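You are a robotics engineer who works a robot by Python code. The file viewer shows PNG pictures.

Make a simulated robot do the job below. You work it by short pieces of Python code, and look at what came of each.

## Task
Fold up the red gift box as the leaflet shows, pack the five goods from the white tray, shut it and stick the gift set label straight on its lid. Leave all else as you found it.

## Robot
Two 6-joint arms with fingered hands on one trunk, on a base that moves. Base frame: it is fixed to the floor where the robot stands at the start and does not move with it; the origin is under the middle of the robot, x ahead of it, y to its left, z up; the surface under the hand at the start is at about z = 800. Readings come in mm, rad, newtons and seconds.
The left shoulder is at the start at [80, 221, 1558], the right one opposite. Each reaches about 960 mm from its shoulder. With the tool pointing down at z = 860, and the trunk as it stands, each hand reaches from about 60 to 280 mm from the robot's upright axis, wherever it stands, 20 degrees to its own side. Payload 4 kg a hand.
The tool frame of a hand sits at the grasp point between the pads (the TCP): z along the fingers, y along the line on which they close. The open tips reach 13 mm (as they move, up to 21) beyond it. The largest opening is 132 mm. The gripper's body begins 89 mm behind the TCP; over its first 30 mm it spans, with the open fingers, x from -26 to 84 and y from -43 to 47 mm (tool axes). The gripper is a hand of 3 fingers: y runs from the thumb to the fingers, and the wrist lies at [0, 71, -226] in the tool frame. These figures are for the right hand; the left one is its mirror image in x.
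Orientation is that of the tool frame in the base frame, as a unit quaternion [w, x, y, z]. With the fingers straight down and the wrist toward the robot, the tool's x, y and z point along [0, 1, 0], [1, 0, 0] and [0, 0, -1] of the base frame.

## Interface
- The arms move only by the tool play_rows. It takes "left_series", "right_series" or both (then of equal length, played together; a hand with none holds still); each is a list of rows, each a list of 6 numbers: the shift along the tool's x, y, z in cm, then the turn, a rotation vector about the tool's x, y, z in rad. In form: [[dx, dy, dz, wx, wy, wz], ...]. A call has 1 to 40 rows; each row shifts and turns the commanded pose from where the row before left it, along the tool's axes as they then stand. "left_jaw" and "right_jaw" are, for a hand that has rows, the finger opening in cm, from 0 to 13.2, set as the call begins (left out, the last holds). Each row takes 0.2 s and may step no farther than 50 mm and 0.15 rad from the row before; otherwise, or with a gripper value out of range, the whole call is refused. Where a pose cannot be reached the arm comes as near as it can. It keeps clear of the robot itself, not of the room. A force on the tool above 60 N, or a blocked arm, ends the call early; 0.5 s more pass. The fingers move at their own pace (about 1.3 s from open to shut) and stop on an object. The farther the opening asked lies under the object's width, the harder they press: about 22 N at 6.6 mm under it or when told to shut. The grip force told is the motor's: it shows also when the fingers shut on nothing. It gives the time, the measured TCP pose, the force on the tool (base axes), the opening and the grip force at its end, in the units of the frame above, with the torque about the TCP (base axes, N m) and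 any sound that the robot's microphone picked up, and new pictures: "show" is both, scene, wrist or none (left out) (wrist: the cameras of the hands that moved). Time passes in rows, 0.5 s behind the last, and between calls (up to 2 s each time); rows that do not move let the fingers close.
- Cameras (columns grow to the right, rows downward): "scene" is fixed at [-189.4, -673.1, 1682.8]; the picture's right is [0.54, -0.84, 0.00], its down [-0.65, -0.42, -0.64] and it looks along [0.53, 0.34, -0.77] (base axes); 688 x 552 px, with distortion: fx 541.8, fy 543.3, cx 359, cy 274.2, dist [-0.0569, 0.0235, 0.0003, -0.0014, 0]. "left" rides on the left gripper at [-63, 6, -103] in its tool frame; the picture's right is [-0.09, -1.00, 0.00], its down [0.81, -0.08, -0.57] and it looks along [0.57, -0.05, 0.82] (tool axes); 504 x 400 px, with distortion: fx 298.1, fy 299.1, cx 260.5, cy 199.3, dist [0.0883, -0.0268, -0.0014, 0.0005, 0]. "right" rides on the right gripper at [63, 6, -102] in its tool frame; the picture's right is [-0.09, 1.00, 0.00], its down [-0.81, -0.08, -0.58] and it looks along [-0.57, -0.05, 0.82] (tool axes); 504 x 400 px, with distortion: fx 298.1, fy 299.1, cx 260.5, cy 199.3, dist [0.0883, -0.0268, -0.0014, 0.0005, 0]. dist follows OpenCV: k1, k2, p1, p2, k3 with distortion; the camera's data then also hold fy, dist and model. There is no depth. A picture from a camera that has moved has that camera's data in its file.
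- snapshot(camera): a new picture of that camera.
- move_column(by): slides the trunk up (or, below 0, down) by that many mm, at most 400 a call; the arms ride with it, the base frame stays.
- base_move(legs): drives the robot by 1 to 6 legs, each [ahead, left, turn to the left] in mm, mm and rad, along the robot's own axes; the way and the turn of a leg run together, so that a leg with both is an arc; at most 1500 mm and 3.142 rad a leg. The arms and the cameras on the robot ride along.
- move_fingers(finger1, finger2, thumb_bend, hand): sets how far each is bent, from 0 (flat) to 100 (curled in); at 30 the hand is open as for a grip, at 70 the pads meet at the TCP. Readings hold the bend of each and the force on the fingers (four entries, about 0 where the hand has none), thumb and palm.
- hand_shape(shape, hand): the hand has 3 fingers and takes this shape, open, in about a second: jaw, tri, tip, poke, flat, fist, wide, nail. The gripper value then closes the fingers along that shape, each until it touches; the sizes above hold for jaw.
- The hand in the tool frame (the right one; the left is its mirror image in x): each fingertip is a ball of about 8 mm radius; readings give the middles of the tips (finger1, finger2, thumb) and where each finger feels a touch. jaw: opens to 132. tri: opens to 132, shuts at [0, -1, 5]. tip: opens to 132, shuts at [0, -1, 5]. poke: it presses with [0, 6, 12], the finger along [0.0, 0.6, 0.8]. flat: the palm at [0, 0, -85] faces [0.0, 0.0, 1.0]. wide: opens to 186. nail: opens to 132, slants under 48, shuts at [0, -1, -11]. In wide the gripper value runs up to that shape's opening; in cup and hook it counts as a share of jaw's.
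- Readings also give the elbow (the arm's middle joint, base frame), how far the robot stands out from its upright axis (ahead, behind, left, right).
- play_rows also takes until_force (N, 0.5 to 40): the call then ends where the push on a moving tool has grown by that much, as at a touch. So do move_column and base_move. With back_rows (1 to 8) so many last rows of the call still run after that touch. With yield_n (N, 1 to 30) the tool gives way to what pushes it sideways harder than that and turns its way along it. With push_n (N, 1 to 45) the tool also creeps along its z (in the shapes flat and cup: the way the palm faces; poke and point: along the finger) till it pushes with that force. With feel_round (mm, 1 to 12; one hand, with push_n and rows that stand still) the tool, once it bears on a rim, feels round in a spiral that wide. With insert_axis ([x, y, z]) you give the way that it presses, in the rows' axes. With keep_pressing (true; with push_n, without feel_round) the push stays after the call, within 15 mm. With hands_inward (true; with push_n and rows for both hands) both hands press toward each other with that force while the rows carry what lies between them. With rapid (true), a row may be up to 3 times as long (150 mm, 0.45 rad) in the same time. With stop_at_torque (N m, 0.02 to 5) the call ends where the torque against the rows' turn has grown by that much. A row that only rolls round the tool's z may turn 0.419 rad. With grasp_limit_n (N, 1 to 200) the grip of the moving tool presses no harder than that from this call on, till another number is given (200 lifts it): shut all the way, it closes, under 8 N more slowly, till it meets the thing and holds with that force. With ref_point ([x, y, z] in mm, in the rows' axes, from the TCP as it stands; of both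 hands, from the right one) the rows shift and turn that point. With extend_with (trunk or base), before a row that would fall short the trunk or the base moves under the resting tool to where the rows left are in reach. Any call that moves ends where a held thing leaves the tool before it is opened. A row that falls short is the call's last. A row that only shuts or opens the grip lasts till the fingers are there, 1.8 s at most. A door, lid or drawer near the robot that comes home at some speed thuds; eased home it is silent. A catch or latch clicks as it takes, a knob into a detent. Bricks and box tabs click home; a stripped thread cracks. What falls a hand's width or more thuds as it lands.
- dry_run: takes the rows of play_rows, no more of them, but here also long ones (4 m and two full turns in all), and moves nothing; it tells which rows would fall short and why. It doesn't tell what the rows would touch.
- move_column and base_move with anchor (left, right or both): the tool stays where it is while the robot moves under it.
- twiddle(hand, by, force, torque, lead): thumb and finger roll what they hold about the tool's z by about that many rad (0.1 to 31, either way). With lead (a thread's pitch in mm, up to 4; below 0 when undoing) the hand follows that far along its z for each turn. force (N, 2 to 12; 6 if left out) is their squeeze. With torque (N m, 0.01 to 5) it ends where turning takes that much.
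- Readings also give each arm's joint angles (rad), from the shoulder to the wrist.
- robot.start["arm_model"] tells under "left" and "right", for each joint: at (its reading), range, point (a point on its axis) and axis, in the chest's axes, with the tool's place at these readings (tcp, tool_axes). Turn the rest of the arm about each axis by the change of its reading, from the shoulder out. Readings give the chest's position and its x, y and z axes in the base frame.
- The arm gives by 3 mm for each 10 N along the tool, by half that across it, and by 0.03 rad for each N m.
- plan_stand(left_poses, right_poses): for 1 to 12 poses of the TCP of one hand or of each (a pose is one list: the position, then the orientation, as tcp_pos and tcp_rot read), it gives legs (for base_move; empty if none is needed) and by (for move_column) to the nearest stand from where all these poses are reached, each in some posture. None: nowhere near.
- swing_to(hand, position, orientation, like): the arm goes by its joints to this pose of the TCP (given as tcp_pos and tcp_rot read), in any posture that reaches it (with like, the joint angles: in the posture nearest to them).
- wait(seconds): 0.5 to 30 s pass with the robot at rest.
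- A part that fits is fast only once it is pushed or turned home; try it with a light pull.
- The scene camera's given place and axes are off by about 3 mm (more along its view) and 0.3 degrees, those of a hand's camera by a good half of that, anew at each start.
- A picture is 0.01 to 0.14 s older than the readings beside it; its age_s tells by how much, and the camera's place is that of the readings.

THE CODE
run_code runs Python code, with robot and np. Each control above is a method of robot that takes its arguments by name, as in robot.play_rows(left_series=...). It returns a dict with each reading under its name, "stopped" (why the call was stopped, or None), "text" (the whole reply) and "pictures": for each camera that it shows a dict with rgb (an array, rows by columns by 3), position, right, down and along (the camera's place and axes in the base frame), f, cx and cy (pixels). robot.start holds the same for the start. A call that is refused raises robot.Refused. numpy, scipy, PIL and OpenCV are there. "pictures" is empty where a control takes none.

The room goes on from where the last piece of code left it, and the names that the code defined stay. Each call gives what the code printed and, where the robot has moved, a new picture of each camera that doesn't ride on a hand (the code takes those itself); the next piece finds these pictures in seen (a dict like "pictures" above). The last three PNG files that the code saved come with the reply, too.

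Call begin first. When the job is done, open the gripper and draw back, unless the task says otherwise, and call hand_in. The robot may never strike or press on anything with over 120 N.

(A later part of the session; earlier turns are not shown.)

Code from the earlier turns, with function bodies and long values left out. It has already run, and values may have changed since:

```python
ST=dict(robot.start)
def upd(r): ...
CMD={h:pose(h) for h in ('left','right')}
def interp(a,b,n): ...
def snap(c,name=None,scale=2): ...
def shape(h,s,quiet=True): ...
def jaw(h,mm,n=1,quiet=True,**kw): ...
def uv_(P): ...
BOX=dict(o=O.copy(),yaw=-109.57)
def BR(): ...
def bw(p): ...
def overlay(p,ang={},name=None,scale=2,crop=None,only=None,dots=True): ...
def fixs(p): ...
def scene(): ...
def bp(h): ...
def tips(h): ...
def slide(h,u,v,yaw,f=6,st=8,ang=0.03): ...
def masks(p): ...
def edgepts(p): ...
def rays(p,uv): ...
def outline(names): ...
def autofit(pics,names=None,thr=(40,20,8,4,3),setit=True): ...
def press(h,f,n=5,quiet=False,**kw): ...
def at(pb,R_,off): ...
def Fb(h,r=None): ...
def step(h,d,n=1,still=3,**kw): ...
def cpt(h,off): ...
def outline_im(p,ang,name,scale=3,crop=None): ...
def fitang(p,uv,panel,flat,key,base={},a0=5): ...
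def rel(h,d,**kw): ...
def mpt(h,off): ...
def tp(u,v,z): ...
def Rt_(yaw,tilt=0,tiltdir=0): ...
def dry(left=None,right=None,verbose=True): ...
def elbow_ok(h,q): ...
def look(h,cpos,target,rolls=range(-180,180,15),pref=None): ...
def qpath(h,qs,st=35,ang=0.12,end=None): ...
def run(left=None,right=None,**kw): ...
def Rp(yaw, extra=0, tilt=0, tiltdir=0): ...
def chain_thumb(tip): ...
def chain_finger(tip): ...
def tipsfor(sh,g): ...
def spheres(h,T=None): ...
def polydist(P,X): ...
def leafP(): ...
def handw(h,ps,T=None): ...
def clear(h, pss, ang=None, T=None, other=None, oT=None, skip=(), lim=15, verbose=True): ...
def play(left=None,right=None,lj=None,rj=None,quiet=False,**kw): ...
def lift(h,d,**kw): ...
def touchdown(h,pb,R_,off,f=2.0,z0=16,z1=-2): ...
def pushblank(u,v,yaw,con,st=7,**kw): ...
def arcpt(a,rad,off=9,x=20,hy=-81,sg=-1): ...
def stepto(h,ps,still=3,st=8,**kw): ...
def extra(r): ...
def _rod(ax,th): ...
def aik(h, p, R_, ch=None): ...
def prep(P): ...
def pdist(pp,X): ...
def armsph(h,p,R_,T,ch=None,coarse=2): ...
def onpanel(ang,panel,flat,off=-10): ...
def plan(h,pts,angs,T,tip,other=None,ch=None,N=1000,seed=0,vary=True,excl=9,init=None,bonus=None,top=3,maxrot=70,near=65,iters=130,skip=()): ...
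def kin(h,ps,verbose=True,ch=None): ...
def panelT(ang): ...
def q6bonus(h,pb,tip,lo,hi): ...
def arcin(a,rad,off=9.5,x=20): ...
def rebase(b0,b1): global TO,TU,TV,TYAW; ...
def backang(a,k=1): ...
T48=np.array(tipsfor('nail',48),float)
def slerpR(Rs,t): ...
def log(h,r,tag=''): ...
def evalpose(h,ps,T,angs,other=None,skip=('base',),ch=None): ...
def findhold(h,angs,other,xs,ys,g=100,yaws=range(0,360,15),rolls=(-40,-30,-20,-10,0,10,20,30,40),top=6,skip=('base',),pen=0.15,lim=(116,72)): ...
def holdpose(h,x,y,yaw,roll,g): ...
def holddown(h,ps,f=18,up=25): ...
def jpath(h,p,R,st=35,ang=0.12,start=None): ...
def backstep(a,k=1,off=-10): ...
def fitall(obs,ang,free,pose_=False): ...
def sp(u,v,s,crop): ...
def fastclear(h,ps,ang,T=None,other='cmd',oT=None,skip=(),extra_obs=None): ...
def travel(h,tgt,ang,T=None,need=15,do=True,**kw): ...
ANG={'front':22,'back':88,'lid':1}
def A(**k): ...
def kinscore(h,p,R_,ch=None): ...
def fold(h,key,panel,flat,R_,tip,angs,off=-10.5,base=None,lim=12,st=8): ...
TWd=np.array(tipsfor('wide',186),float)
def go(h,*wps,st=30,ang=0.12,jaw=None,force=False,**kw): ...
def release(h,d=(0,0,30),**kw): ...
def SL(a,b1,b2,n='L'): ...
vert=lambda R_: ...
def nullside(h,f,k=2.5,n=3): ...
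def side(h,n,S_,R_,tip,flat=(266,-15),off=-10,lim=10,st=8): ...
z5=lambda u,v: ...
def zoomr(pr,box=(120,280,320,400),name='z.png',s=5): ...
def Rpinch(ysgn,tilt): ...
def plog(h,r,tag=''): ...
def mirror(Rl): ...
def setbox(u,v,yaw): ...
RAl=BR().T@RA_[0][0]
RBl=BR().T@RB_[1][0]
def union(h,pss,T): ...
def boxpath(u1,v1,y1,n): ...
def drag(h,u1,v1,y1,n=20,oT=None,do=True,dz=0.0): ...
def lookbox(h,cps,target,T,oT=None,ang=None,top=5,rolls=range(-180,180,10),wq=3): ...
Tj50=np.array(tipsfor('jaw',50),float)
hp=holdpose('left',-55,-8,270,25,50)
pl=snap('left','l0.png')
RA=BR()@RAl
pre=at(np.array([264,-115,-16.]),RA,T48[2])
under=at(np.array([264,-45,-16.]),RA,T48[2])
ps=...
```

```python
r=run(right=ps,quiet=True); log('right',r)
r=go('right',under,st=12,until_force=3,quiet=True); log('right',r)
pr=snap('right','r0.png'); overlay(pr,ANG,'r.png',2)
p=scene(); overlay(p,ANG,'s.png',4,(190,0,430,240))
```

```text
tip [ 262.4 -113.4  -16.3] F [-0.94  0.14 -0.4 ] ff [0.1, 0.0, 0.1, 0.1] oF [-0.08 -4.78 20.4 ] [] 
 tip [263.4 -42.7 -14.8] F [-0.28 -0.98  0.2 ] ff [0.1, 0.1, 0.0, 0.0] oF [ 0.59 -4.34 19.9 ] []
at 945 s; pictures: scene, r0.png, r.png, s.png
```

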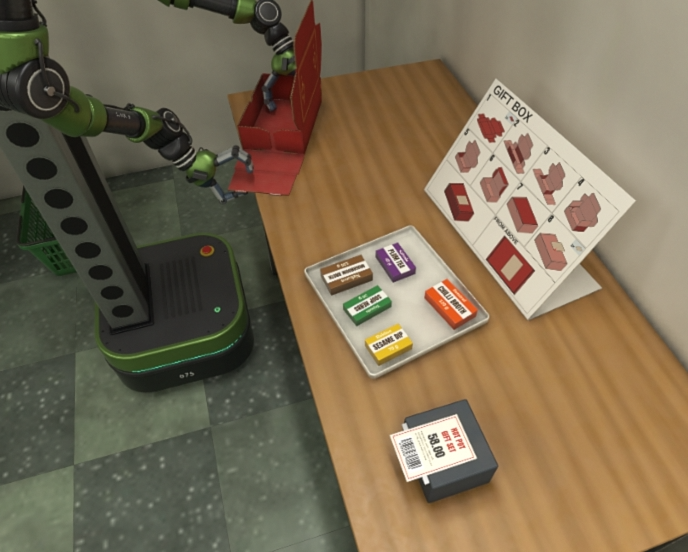

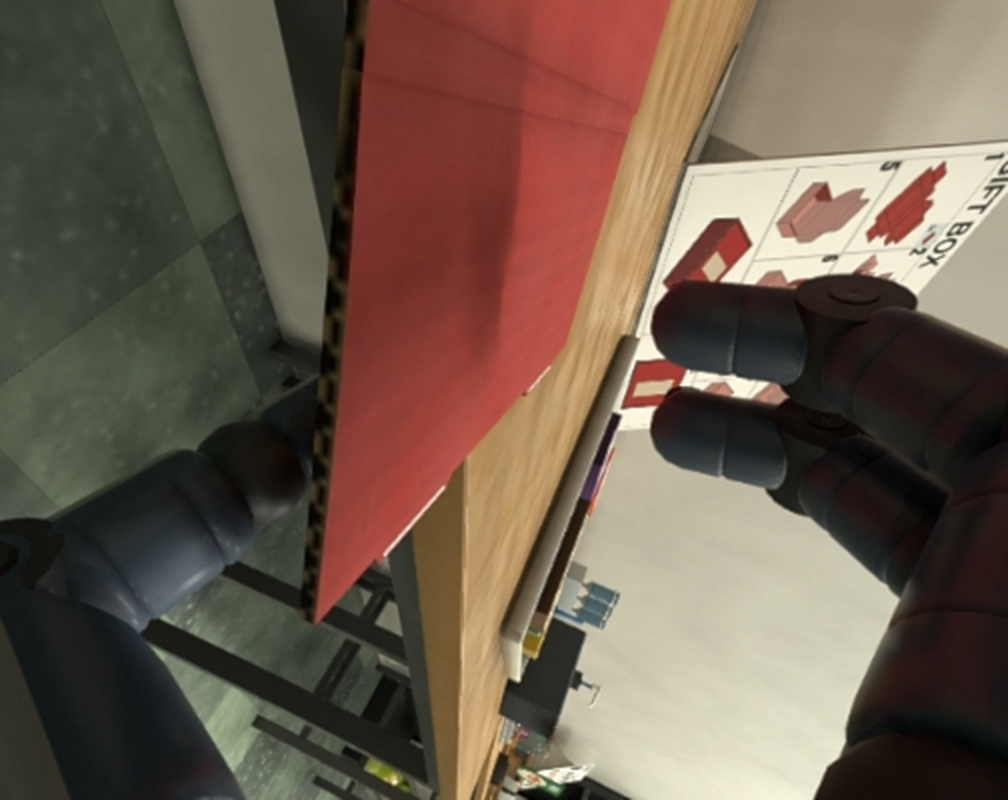

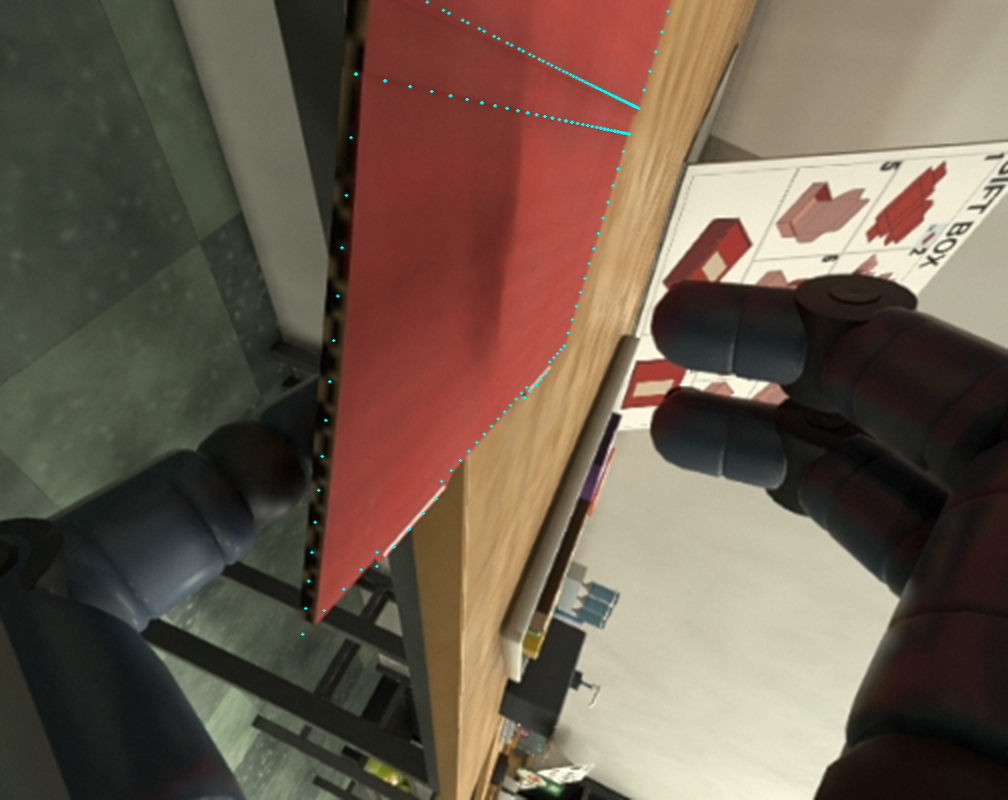

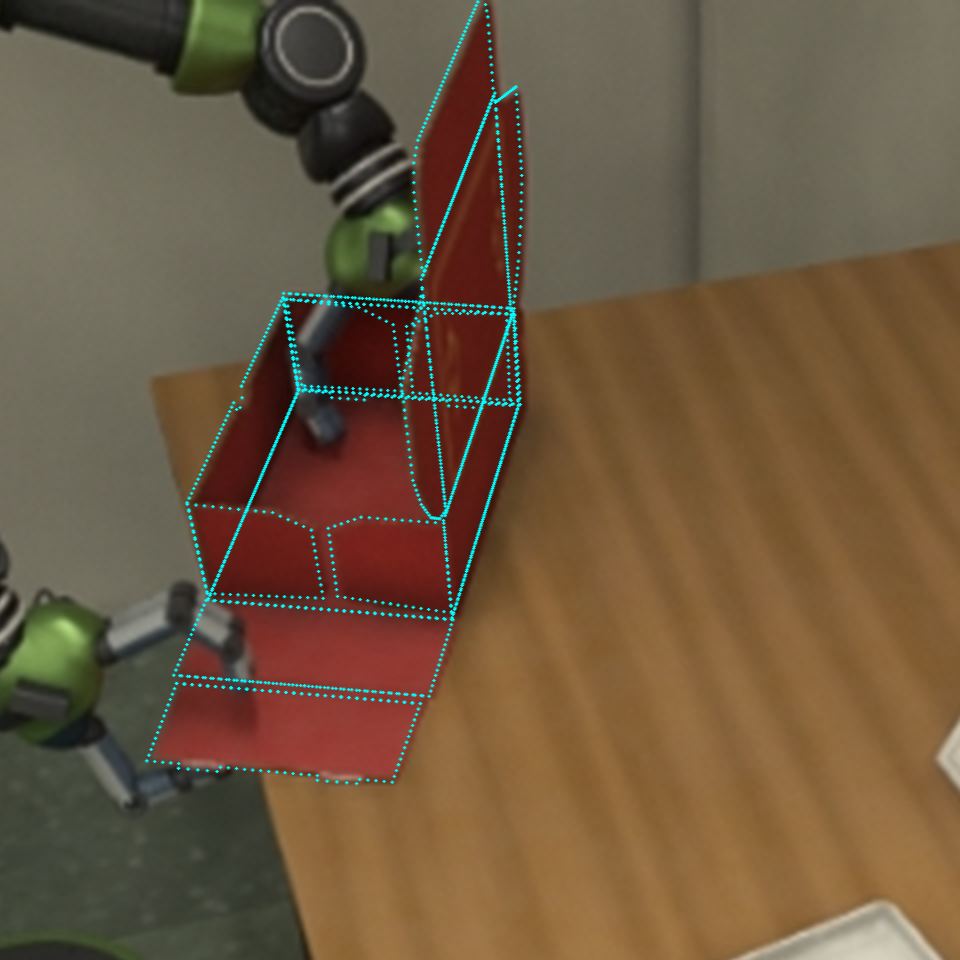

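```python
S=[(3,2,2),(8,5,4),(16,9,8),(25,12,11),(35,13,12),(45,13,12),(54,13,12)]
aa=[SL(*s,n='R') for s in S+[(65,13,12),(78,13,12),(90,14,13)]]
clear('right',[at(onpanel(a,'siR',(264,-45),-10),RA,T48[2]) for a in aa],aa,T48,oT=Tj50,lim=15)
an=side('right','R',S,RA,T48[2],flat=(264,-45))
pr=snap('right','r0.png'); overlay(pr,an,'r.png',2)
pl=snap('left','l0.png'); overlay(pl,an,'l.png',2)
p=scene(); overlay(p,an,'s.png',4,(190,0,430,240))
```

```text
right clear [(1.7, 'siR', 'th2', 3), (14.1, 'siR', 'thk', 9), (14.6, 'siR', 'th1', 9)]
(3, 2, 2) tip [262.4 -43.6   1.2] F [-0.18  0.31 -0.55] ff [0.1, 0.0, 0.3, 0.1] oF [ 0.83 -3.83 19.23] [] 
(8, 5, 4) tip [262.  -44.   18.5] F [-0.01  0.3  -0.46] ff [0.0, 0.0, 0.7, 0.0] oF [ 1.06 -2.66 20.06] [] 
(16, 9, 8) tip [255.  -44.3  47.3] F [ 0.19 -0.1  -1.43] ff [0.0, 0.0, 0.9, 0.0] oF [ 0.33 -5.89 21.16] [] 
(25, 12, 11) tip [243.9 -43.6  69.9] F [ 0.13 -0.1  -1.17] ff [0.1, 0.0, 1.1, 0.0] oF [-1.11 -6.28 19.66] [] 
(35, 13, 12) tip [227.1 -44.1  93. ] F [ 0.53  0.03 -0.89] ff [0.1, 0.0, 1.0, 0.0] oF [ 0.37 -4.38 18.79] [] 
(45, 13, 12) tip [211.1 -44.4 109.2] F [ 0.39 -0.16 -0.59] ff [0.0, 0.0, 0.8, 0.0] oF [ 0.77 -4.05 19.23] [] 
(54, 13, 12) tip [193.3 -44.4 120.9] F [ 0.43  0.02 -0.8 ] ff [0.0, 0.1, 0.8, 0.0] oF [ 0.19 -4.58 19.45] []
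at 956 s; pictures: scene, l0.png, l.png, s.png
```

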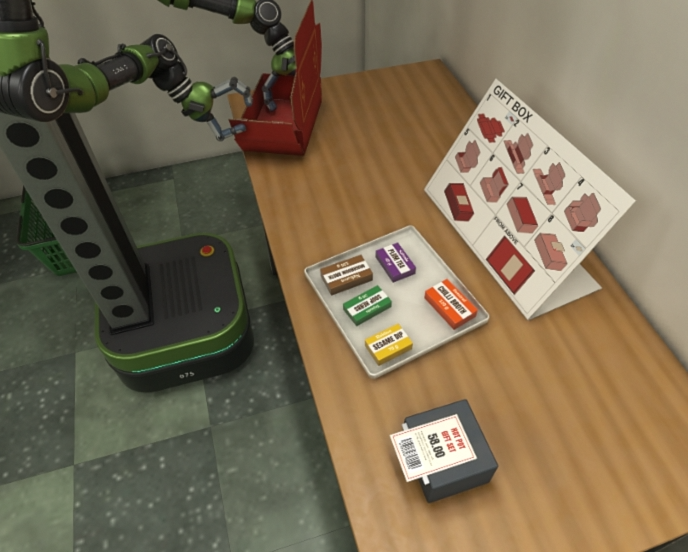

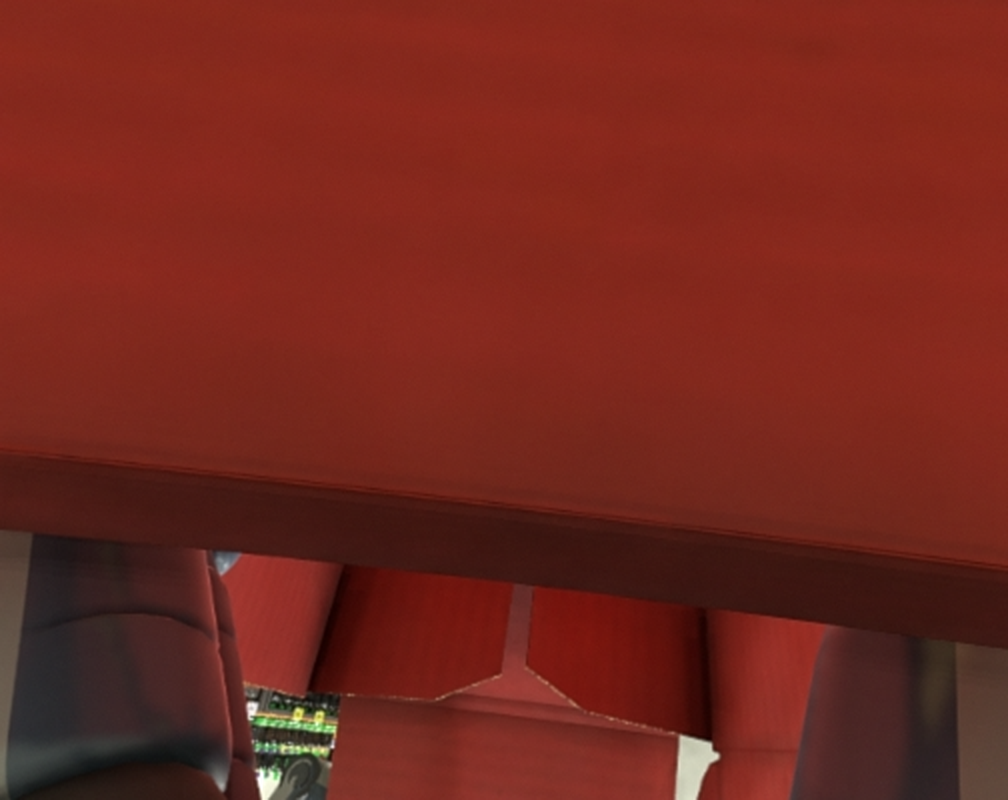

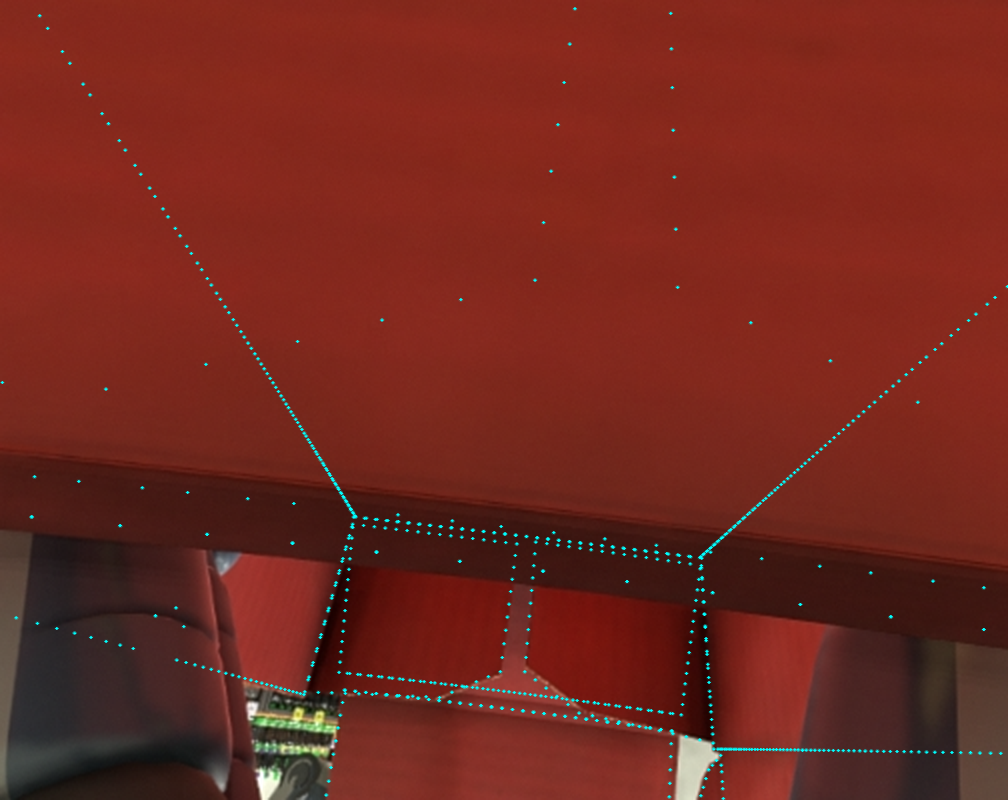

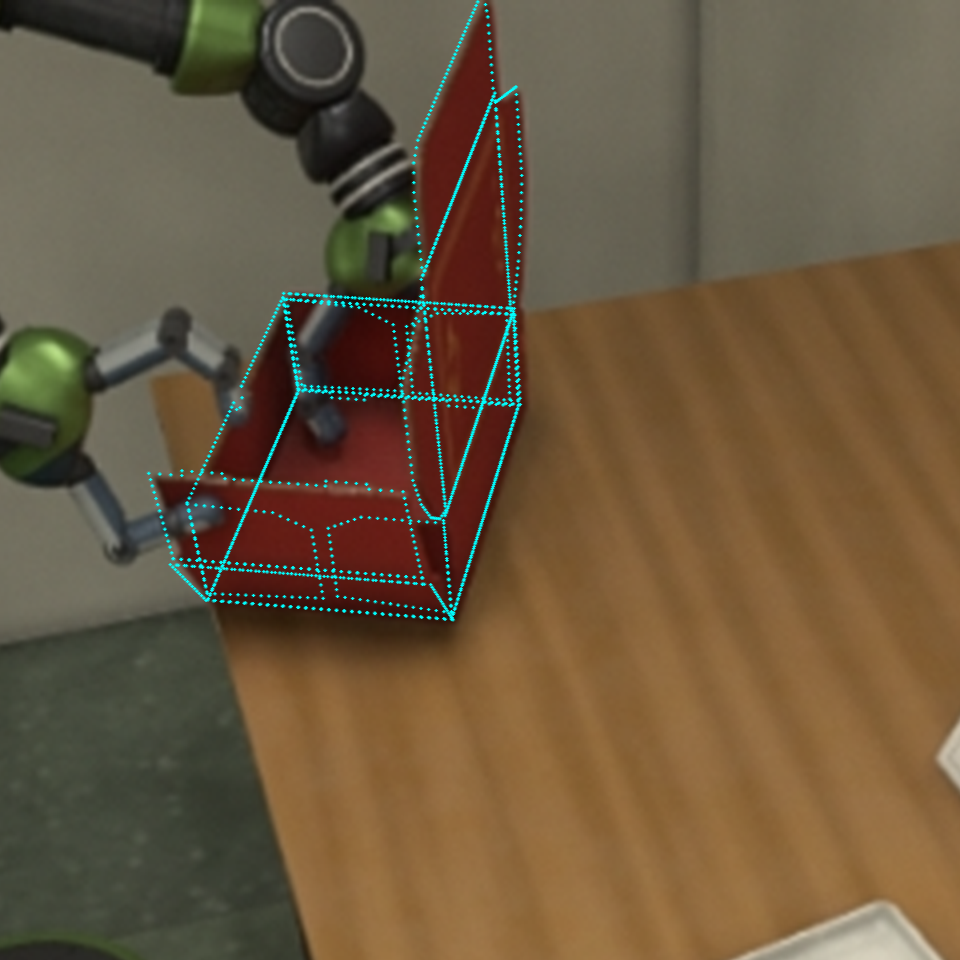

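```python
an=side('right','R',[(58,13,12),(62,13,12),(66,13,12),(70,13,12),(75,13,12),(80,13,12),(85,13,12),(90,14,13),(90,20,18)],RA,T48[2],flat=(264,-45),lim=3.5)
pr=snap('right','r0.png'); overlay(pr,an,'r.png',2)
pl=snap('left','l0.png'); 
p=scene(); overlay(p,an,'s.png',4,(190,0,430,240))
```

```text
(58, 13, 12) tip [182.2 -44.1 125.9] F [ 1.13 -0.06 -0.59] ff [0.1, 0.0, 0.7, 0.0] oF [ 0.28 -4.33 19.44] [] 
(62, 13, 12) tip [174.8 -43.4 130.4] F [ 0.85  0.05 -0.24] ff [0.0, 0.0, 0.8, 0.0] oF [ 0.58 -3.81 19.36] [] 
(66, 13, 12) tip [164.1 -44.5 133. ] F [ 0.66 -0.25 -0.17] ff [0.0, 0.0, 0.7, 0.0] oF [ 0.49 -3.6  19.49] [] 
(70, 13, 12) tip [155.7 -42.7 136.7] F [ 0.42  0.08 -0.69] ff [0.0, 0.0, 0.8, 0.0] oF [ 0.87 -3.25 19.92] [] 
(75, 13, 12) tip [143.4 -43.7 137.8] F [ 0.83  0.17 -0.52] ff [0.1, 0.0, 0.7, 0.1] oF [ 0.54 -3.76 19.85] [] 
(80, 13, 12) tip [131.2 -45.5 138.6] F [ 0.35  0.27 -0.01] ff [0.1, 0.0, 0.7, 0.1] oF [ 0.69 -4.21 19.49] [] 
(85, 13, 12) tip [118.6 -45.2 138.6] F [ 0.69 -0.12 -0.2 ] ff [0.0, 0.1, 1.0, 0.0] oF [ 0.49 -3.73 19.75] [] 
(90, 14, 13) tip [105.1 -45.6 139.6] F [ 1.5   0.02 -0.34] ff [0.0, 0.1, 1.3, 0.0] oF [ 0.78 -3.37 19.69] [] 
(90, 20, 18) tip [ 94.4 -44.8 134.6] F [ 2.28 -0.37  0.76] ff [0.1, 0.0, 2.1, 0.0] oF [ 0.75 -3.27 19.17] []
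at 967 s; pictures: scene, r.png, l0.png, s.png
```

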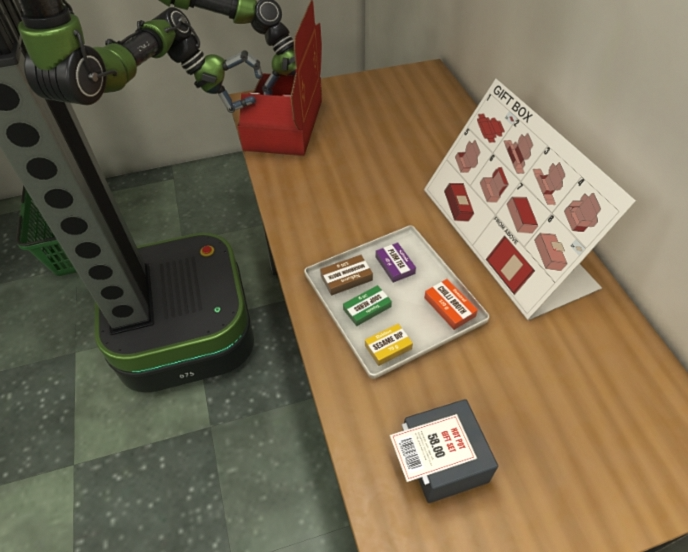

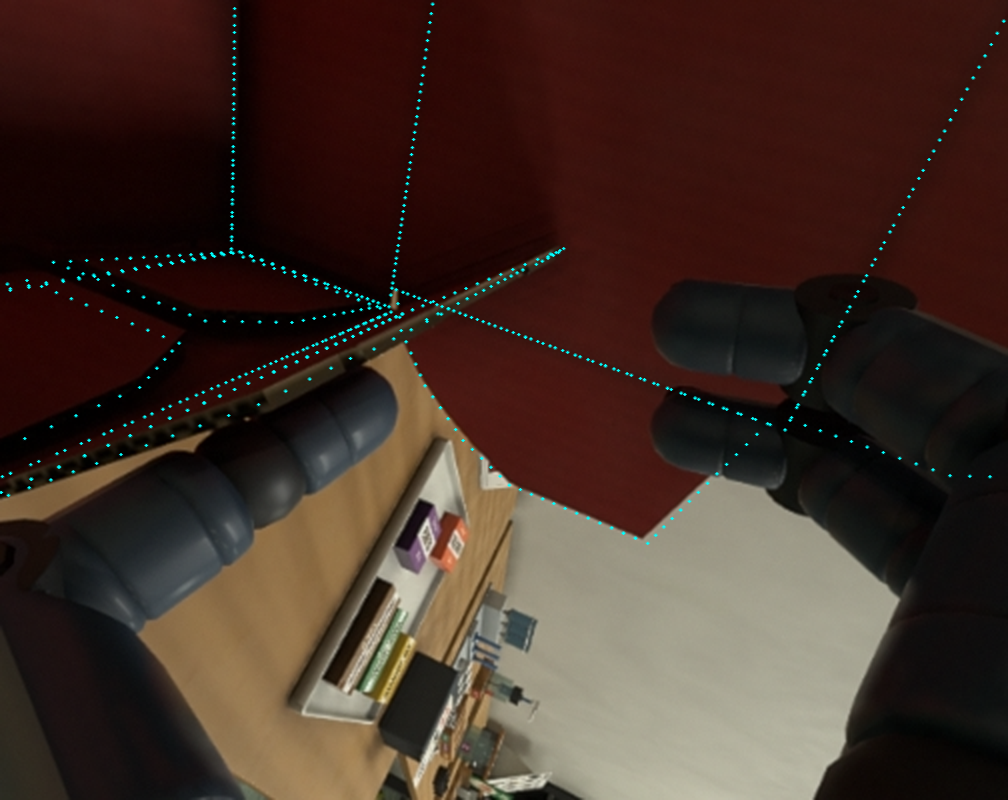

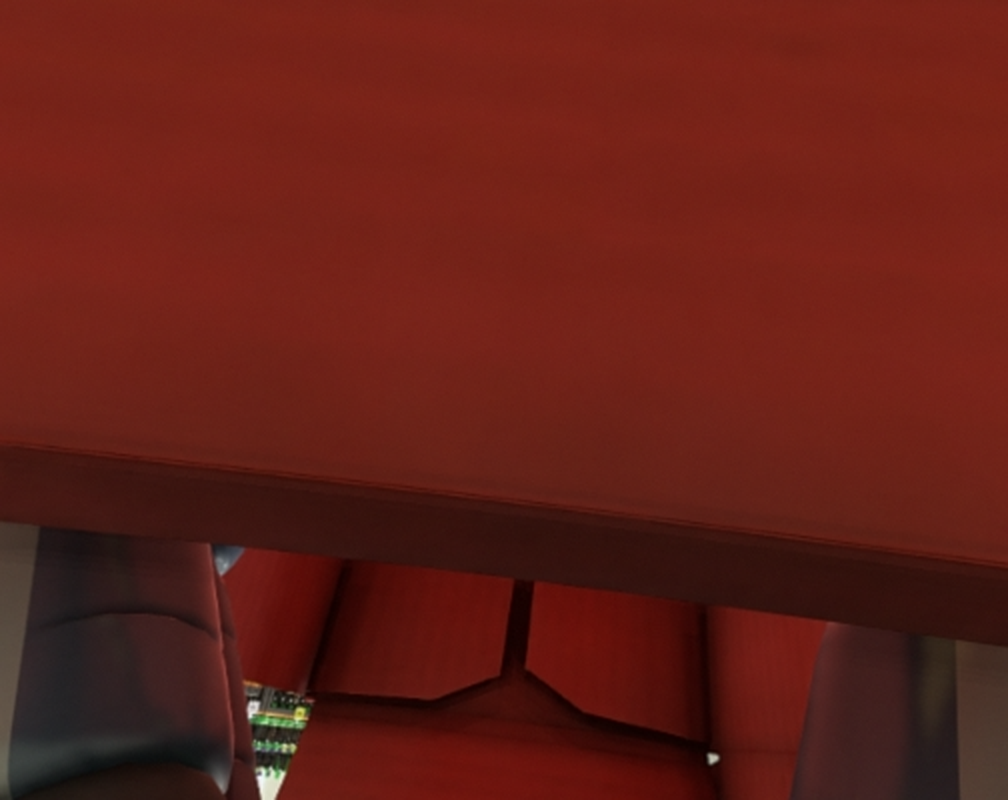

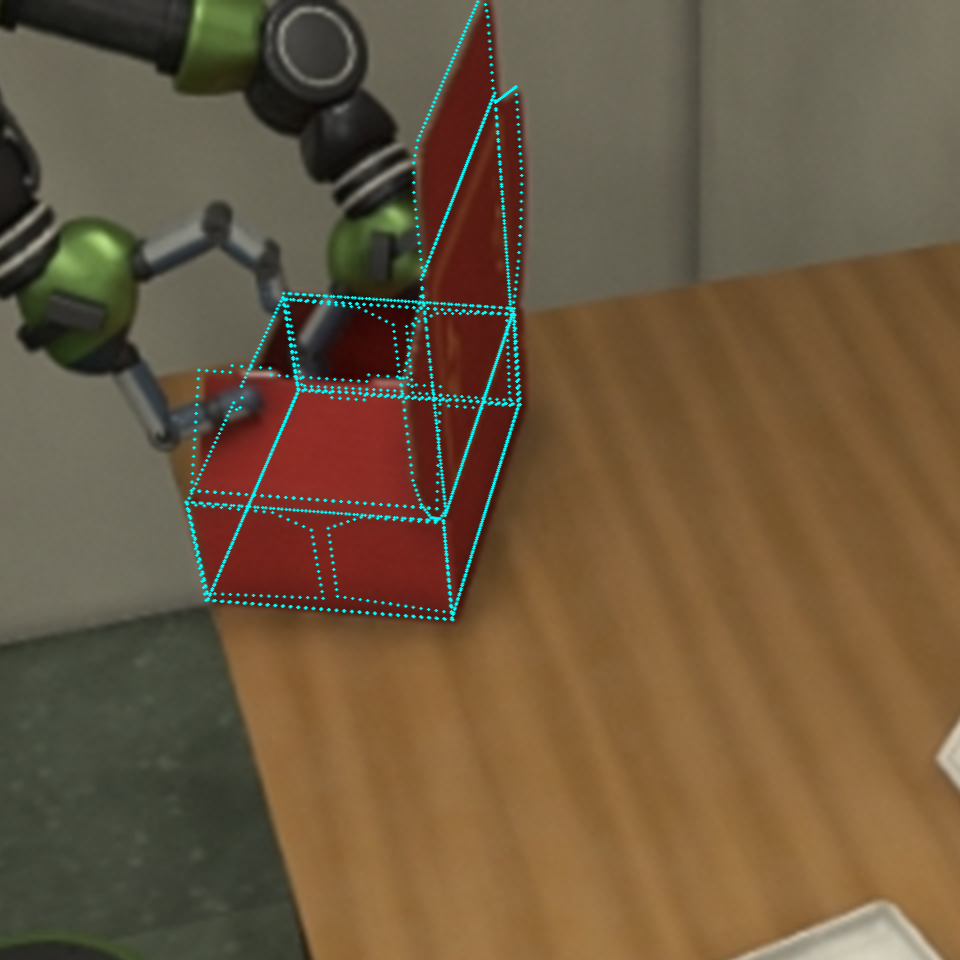

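```python
ANG.update(ebR=90,efR=90)
r=upd(robot.wait(seconds=20)); log('right',r)
an=side('right','R',[(90,14,13),(80,13,12),(70,13,12),(60,13,12)],RA,T48[2],flat=(264,-45),lim=5)
p_,R_=CMD['right']
r=go('right',(p_+BR()@np.array([45.,-20,35]),R_),st=15,quiet=True); log('right',r)
p=scene(); an0=SL(68,13,12,n='R'); overlay(p,an0,'s.png',4,(190,0,430,240))
print(fastclear('right',[CMD['right']],an0,TWd,oT=Tj50)); clear('right',CMD['right'],an0,TWd,oT=Tj50,lim=40)
```

```text
tip [ 94.2 -44.6 134.7] F [ 1.23 -0.22  0.87] ff [0.0, 0.0, 1.5, 0.1] oF [ 1.11 -4.17 20.29] [] 
(90, 14, 13) tip [105.4 -43.9 139.1] F [ 0.51 -0.19  0.49] ff [0.0, 0.0, 0.8, 0.0] oF [ 1.38 -4.48 20.37] [] 
(80, 13, 12) tip [130.5 -46.  140.2] F [0.32 0.33 0.26] ff [0.1, 0.0, 0.3, 0.1] oF [ 1.73 -4.43 20.38] [] 
(70, 13, 12) tip [156.3 -45.2 137.8] F [ 0.14  0.27 -0.05] ff [0.0, 0.0, 0.1, 0.0] oF [ 1.5  -4.65 20.48] [] 
(60, 13, 12) tip [178.8 -44.7 129. ] F [ 0.15 -0.1  -0.25] ff [0.0, 0.0, 0.1, 0.1] oF [ 1.41 -4.78 20.31] [] 
 tip [223.6 -66.2 163.9] F [-0.22  0.   -0.3 ] ff [0.0, 0.0, 0.0, 0.1] oF [ 1.93 -4.58 20.7 ] [] 
[[118.97084928 469.86615548  86.10561485 166.09651791 999.        ]]
right clear []
at 994 s; pictures: scene, s.png
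```

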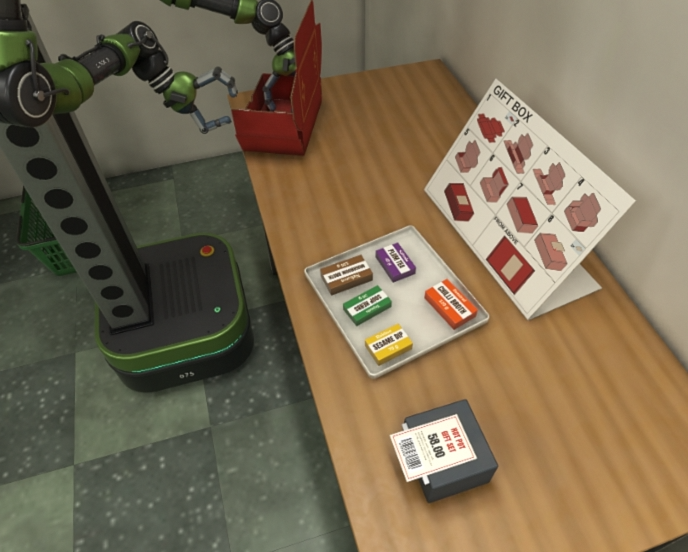

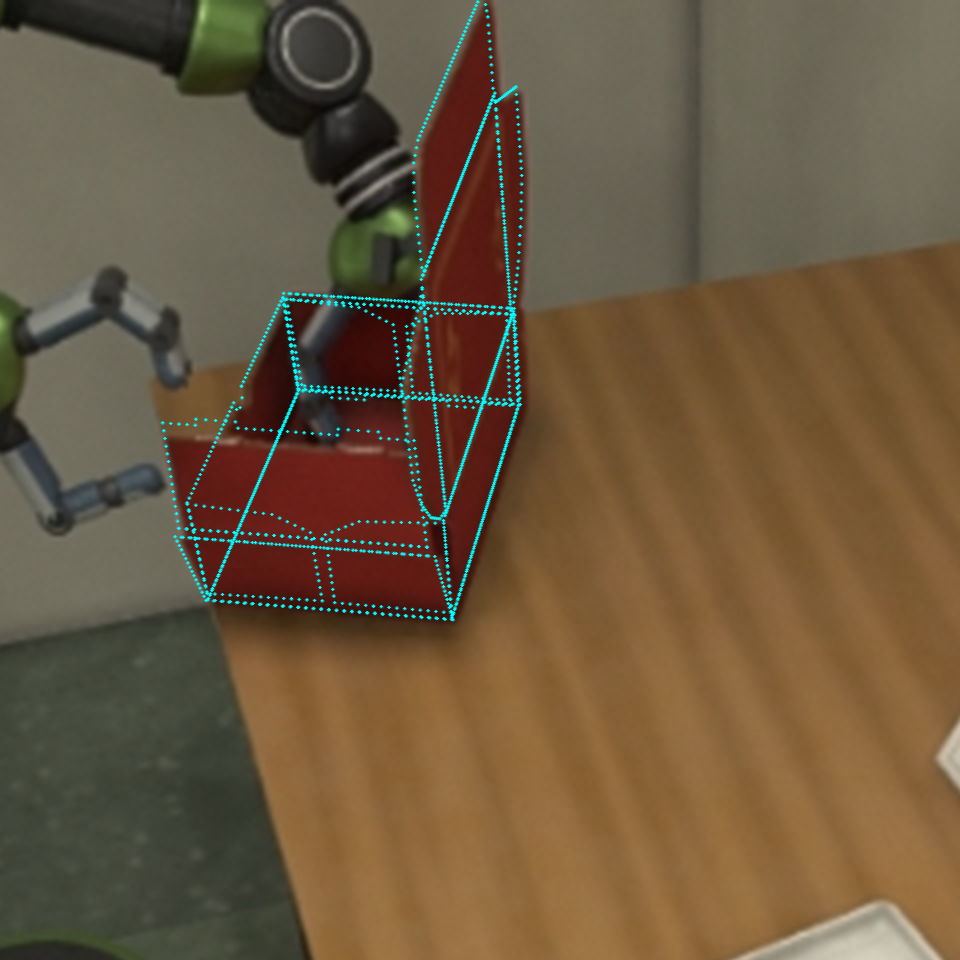

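```python
an0=SL(68,8,7,n='R'); RBB=BR()@RBl
Sb2=[(68,8,7),(78,10,9),(85,12,11),(90,14,13),(90,22,20),(90,32,28),(90,40,36),(90,48,44),(90,55,52),(90,63,59),(90,70,66),(90,75,71),(90,79,75),(90,83,80)]
aa=[SL(*s,n='R') for s in Sb2]; pss=[at(onpanel(a,'siR',(266,-10),-10),RBB,TWd[2]) for a in aa]
clear('right',pss,aa,TWd,oT=Tj50,lim=22); kin('right',pss)
shape('right','wide')
tgt=at(onpanel(an0,'siR',(266,-10),-30),RBB,TWd[2])
ps=travel('right',tgt,an0,TWd,do=False); print(fastclear('right',ps,an0,TWd,oT=Tj50).min(0))
r=run(right=ps,quiet=True); log('right',r)
pr=snap('right','r0.png'); overlay(pr,an0,'r.png',2)
```

```text
right clear [(-1.3, 'siR', 'th2', 0), (15.6, 'base', 'th2', 13), (16.0, 'siR', 'thk', 0), (16.5, 'siR', 'th1', 0), (17.3, 'other', 'f3', 11), (17.6, 'table', 'th2', 13), (20.9, 'spR', 'thk', 13), (21.4, 'spR', 'th1', 13), (21.5, 'other', 'f2', 10)]
right kin min 34.1 at 3/14 q [-0.77 -0.13  1.8  -0.5  -1.67  0.45] slack 117 maxjump 0.08 end [-0.79 -0.04  1.37 -0.5  -1.37  0.63]
right jpath n 7 q [-0.99 -0.59  2.   -0.56 -1.46  1.17] -> [-0.65 -0.34  1.96 -0.49 -1.56  0.37] zmin 991
right travel bump [0, 0, 0] minclear 18 rows 7
[115.95177663 403.86431068  17.94804406 143.16027398 999.        ]
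 tip [190.2  -7.7 132. ] F [ 0.    0.22 -0.6 ] ff [0.0, 0.1, 0.1, 0.0] oF [ 1.7  -5.69 20.8 ] []
at 997 s; pictures: scene, r0.png, r.png
```

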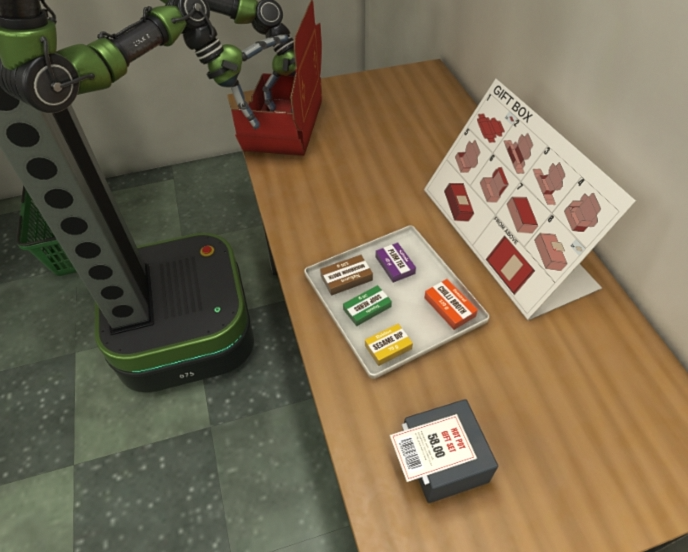

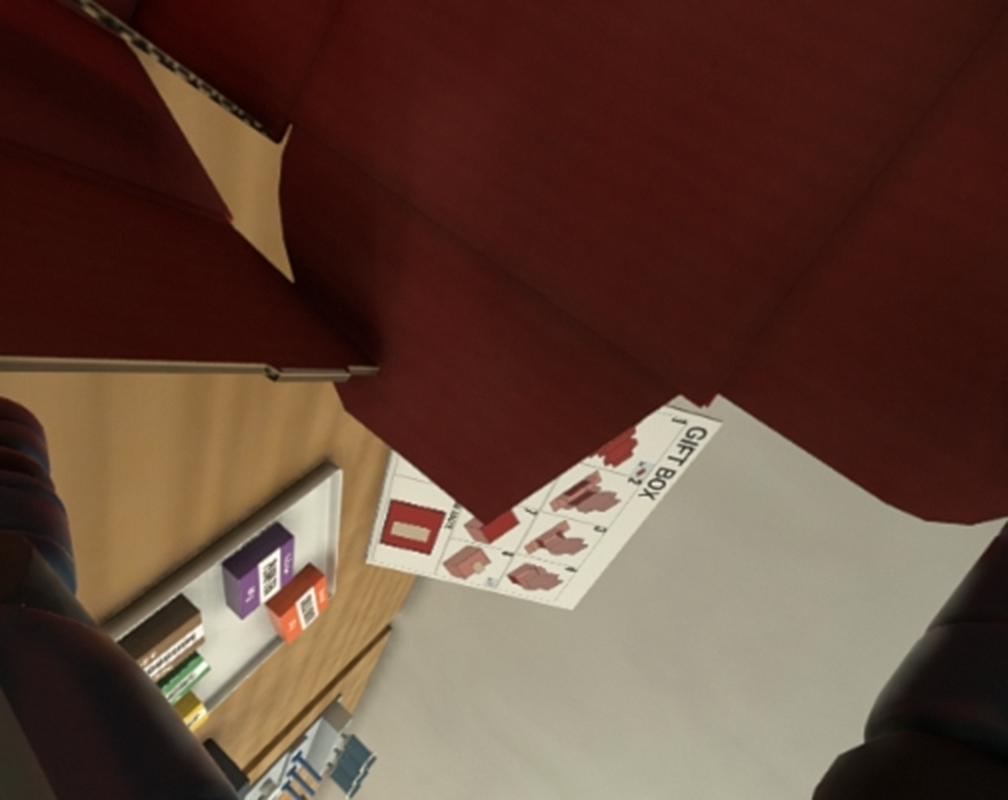

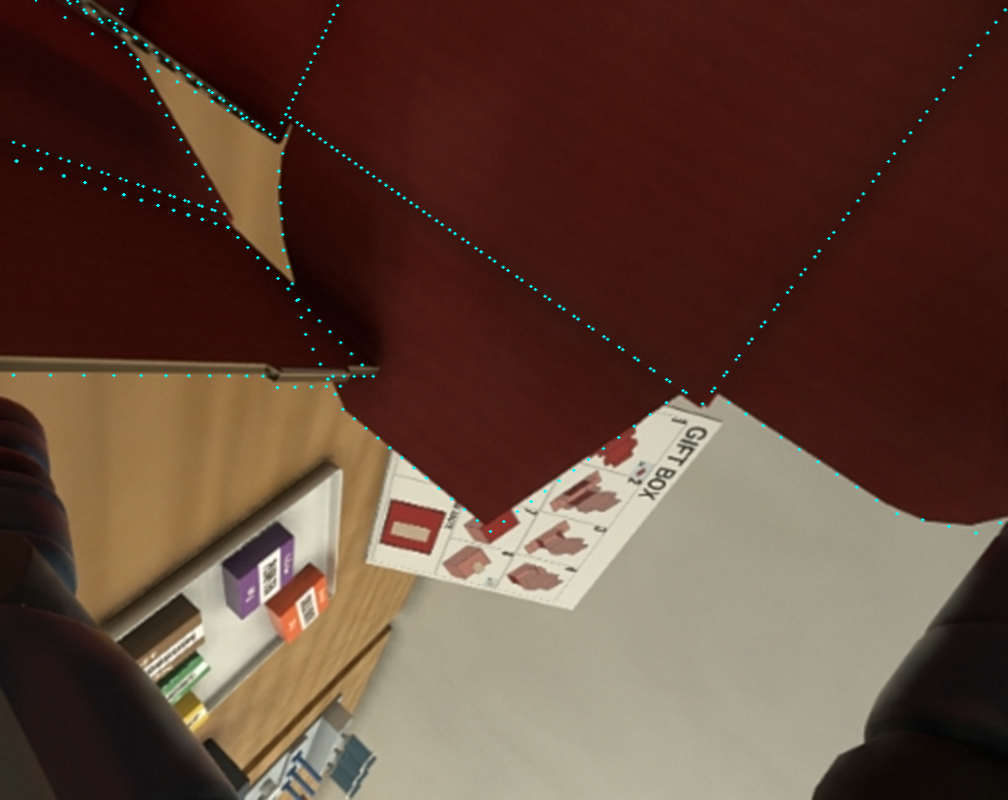

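```python
an=side('right','R',Sb2[:10],RBB,TWd[2],flat=(266,-10),lim=5)
pr=snap('right','r0.png'); overlay(pr,an,'r.png',2)
pl=snap('left','l0.png')
```

```text
(68, 8, 7) tip [169.9  -8.7 133.8] F [ 0.46 -0.12  0.34] ff [0.0, 0.0, 0.2, 0.0] oF [ 1.85 -4.62 20.57] [] 
(78, 10, 9) tip [142.1  -9.  140.2] F [ 0.    0.   -0.27] ff [0.0, 0.1, 0.2, 0.0] oF [ 2.07 -4.15 21.26] [] 
(85, 12, 11) tip [122.1 -11.7 139.6] F [ 0.36 -0.04 -0.03] ff [0.0, 0.0, 0.4, 0.0] oF [ 1.7  -4.72 21.33] [] 
(90, 14, 13) tip [106.4 -10.4 139.4] F [ 1.16  0.01 -0.03] ff [0.0, 0.0, 1.0, 0.1] oF [ 1.25 -4.24 20.92] [] 
(90, 22, 20) tip [ 89.9  -9.3 131.5] F [1.78 0.08 0.53] ff [0.0, 0.0, 1.2, 0.0] oF [ 1.71 -4.78 20.66] [] 
(90, 32, 28) tip [ 76.5 -11.3 119.6] F [ 1.77 -0.08  1.16] ff [0.0, 0.1, 2.1, 0.1] oF [ 1.83 -4.5  21.09] [] 
(90, 40, 36) tip [ 63.6  -9.6 106.2] F [0.85 0.32 1.78] ff [0.0, 0.0, 2.0, 0.0] oF [ 1.65 -4.78 20.69] [] 
(90, 48, 44) tip [57.9 -8.2 89.2] F [-0.14 -0.1   1.78] ff [0.1, 0.1, 1.4, 0.0] oF [ 2.2  -4.65 21.13] [] 
(90, 55, 52) tip [ 59.7 -10.9  71.7] F [-0.11  0.12  1.43] ff [0.0, 0.0, 1.7, 0.1] oF [ 2.36 -4.23 21.11] [] 
(90, 63, 59) tip [ 63.1 -11.8  55.3] F [-0.51  0.    1.88] ff [0.0, 0.0, 1.6, 0.0] oF [ 2.25 -4.75 21.05] []
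at 1013 s; pictures: scene, r0.png, r.png, l0.png
```

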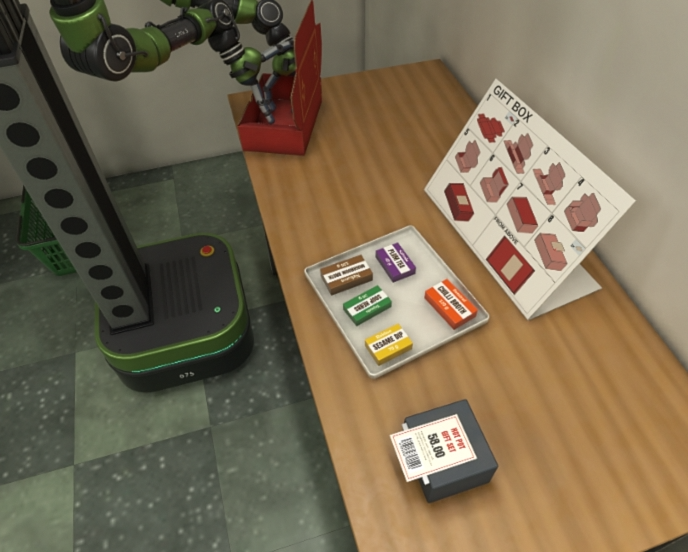

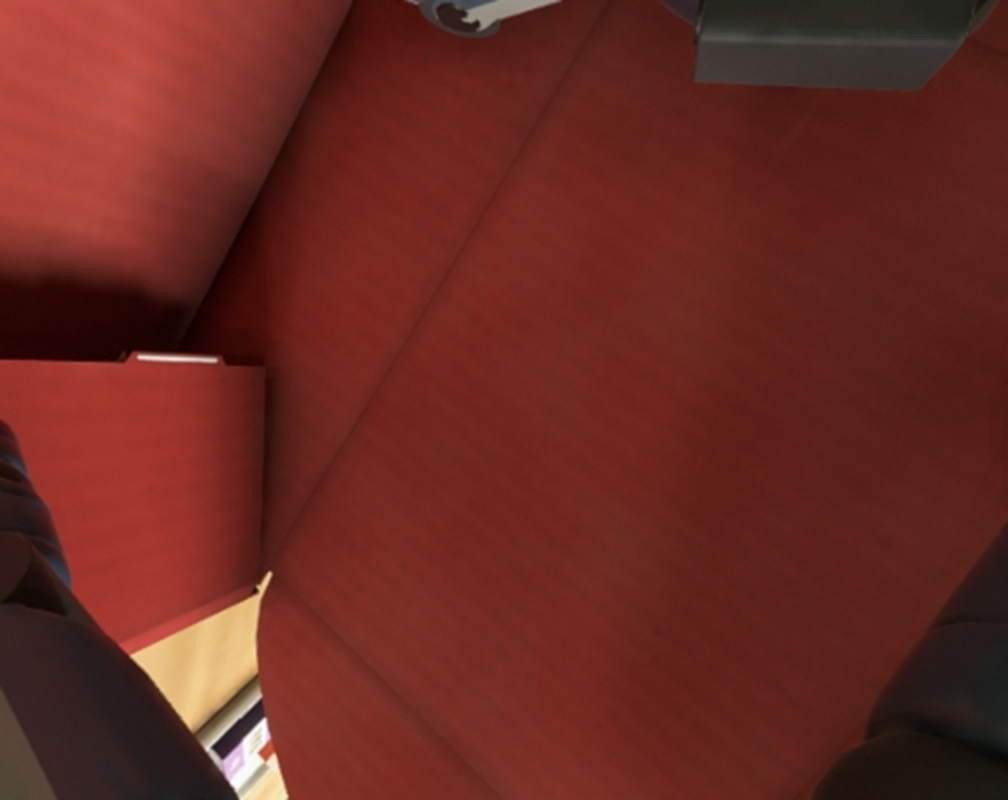

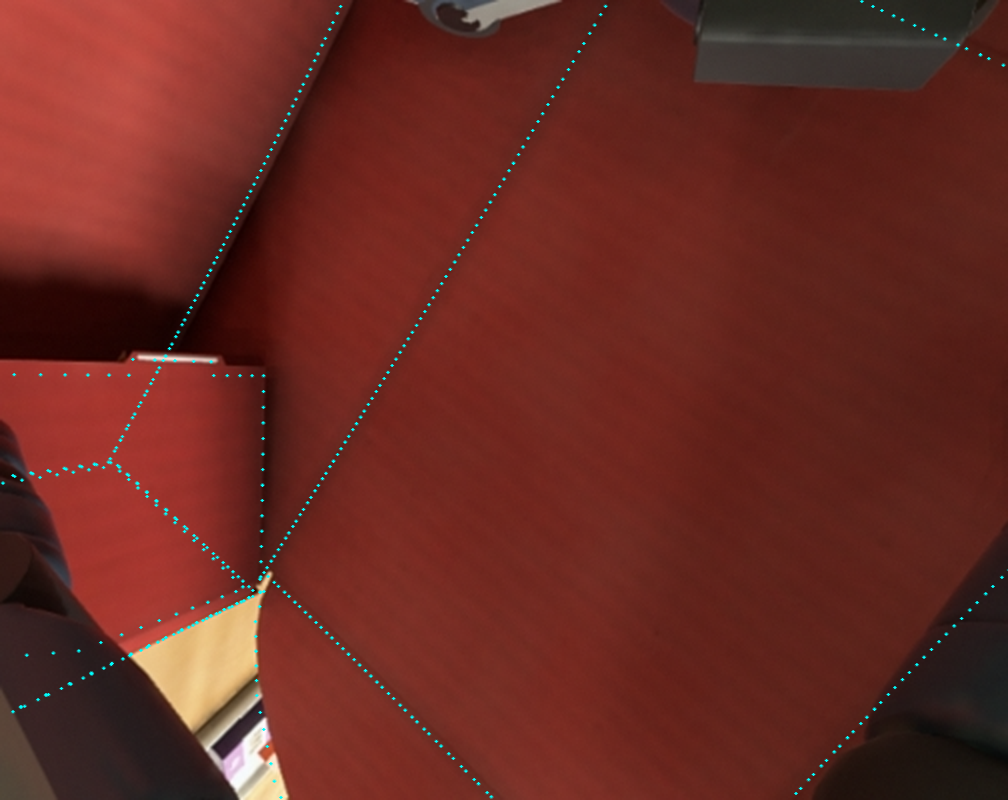

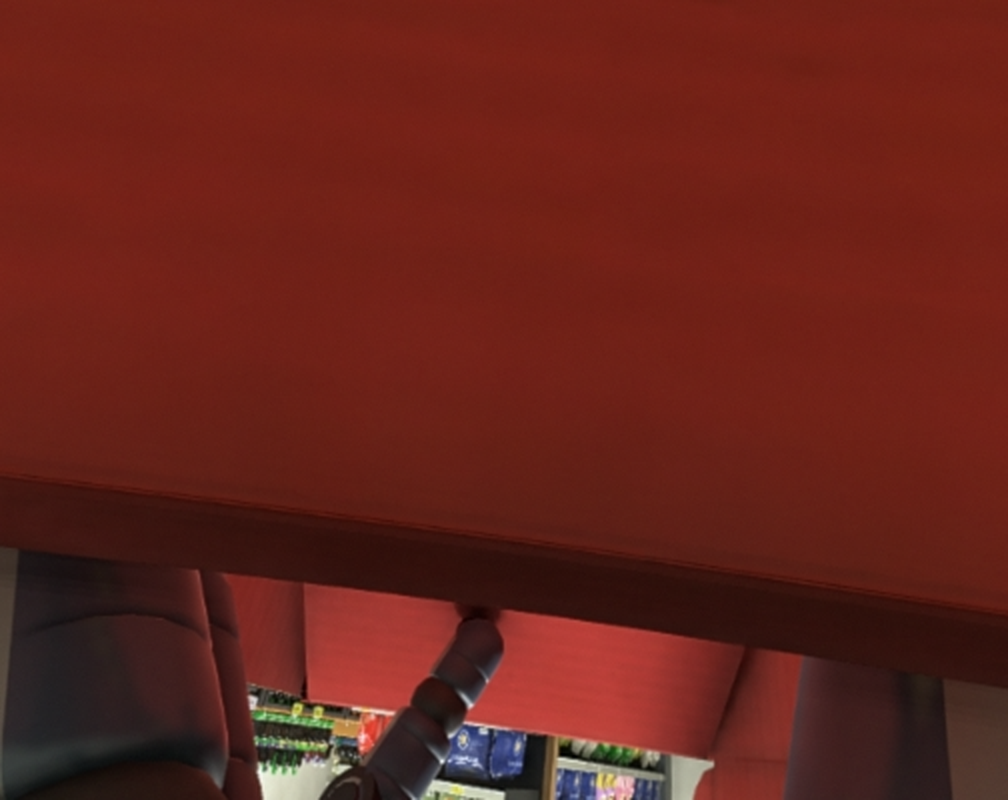

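```python
an=side('right','R',[(90,68,64),(90,73,69),(90,77,73),(90,81,77),(90,83,80),(90,85,83)],RBB,TWd[2],flat=(267,-8),lim=7)
for i in range(4):
    p_,R_=CMD['right']
    r=stepto('right',(p_+BR()@np.array([3.,0,-0.3]),R_)); log('right',r,i)
    if r['stopped'] or np.linalg.norm(Fb('right',r))>7: break
pr=snap('right','r0.png'); overlay(pr,an,'r.png',2)
r=upd(robot.wait(seconds=15)); log('right',r)
pr=snap('right','r1.png')
```

```text
(90, 68, 64) tip [65.1 -7.3 45.5] F [-1.16 -0.13  1.89] ff [0.0, 0.0, 1.8, 0.0] oF [ 2.18 -4.39 20.74] [] 
(90, 73, 69) tip [71.6 -9.1 36.9] F [-1.31  0.58  2.24] ff [0.1, 0.0, 2.4, 0.0] oF [ 2.8  -4.88 21.08] [] 
(90, 77, 73) tip [ 79.1 -10.5  29.7] F [-1.79  0.3   1.87] ff [0.0, 0.0, 2.2, 0.0] oF [ 2.45 -4.27 21.22] [] 
(90, 81, 77) tip [84.6 -8.7 24.2] F [-1.55  0.3   1.  ] ff [0.0, 0.1, 2.1, 0.0] oF [ 2.34 -4.67 21.17] [] 
(90, 83, 80) tip [88.3 -9.4 21.3] F [-2.79  0.3   1.09] ff [0.1, 0.0, 4.2, 0.1] oF [ 2.68 -4.56 20.88] [] 
(90, 85, 83) tip [88.5 -7.7 22.7] F [-7.67  0.21  5.96] ff [0.2, 0.1, 10.8, 0.1] oF [ 3.91 -3.67 20.92] [] 
Traceback (most recent call last):
  File "code146", line 2, in <module>
    an=side('right','R',[(90,68,64),(90,73,69),(90,77,73),(90,81,77),(90,83,80),(90,85,83)],RBB,TWd[2],flat=(267,-8),lim=7)
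  File "code101", line 9, in side
    if r['stopped'] or np.linalg.norm(Fb(h,r))>lim: raise Exception('aborted')
                                                    ^^^^^^^^^^^^^^^^^^^^^^^^^^
Exception: aborted
at 1020 s; pictures: scene
```

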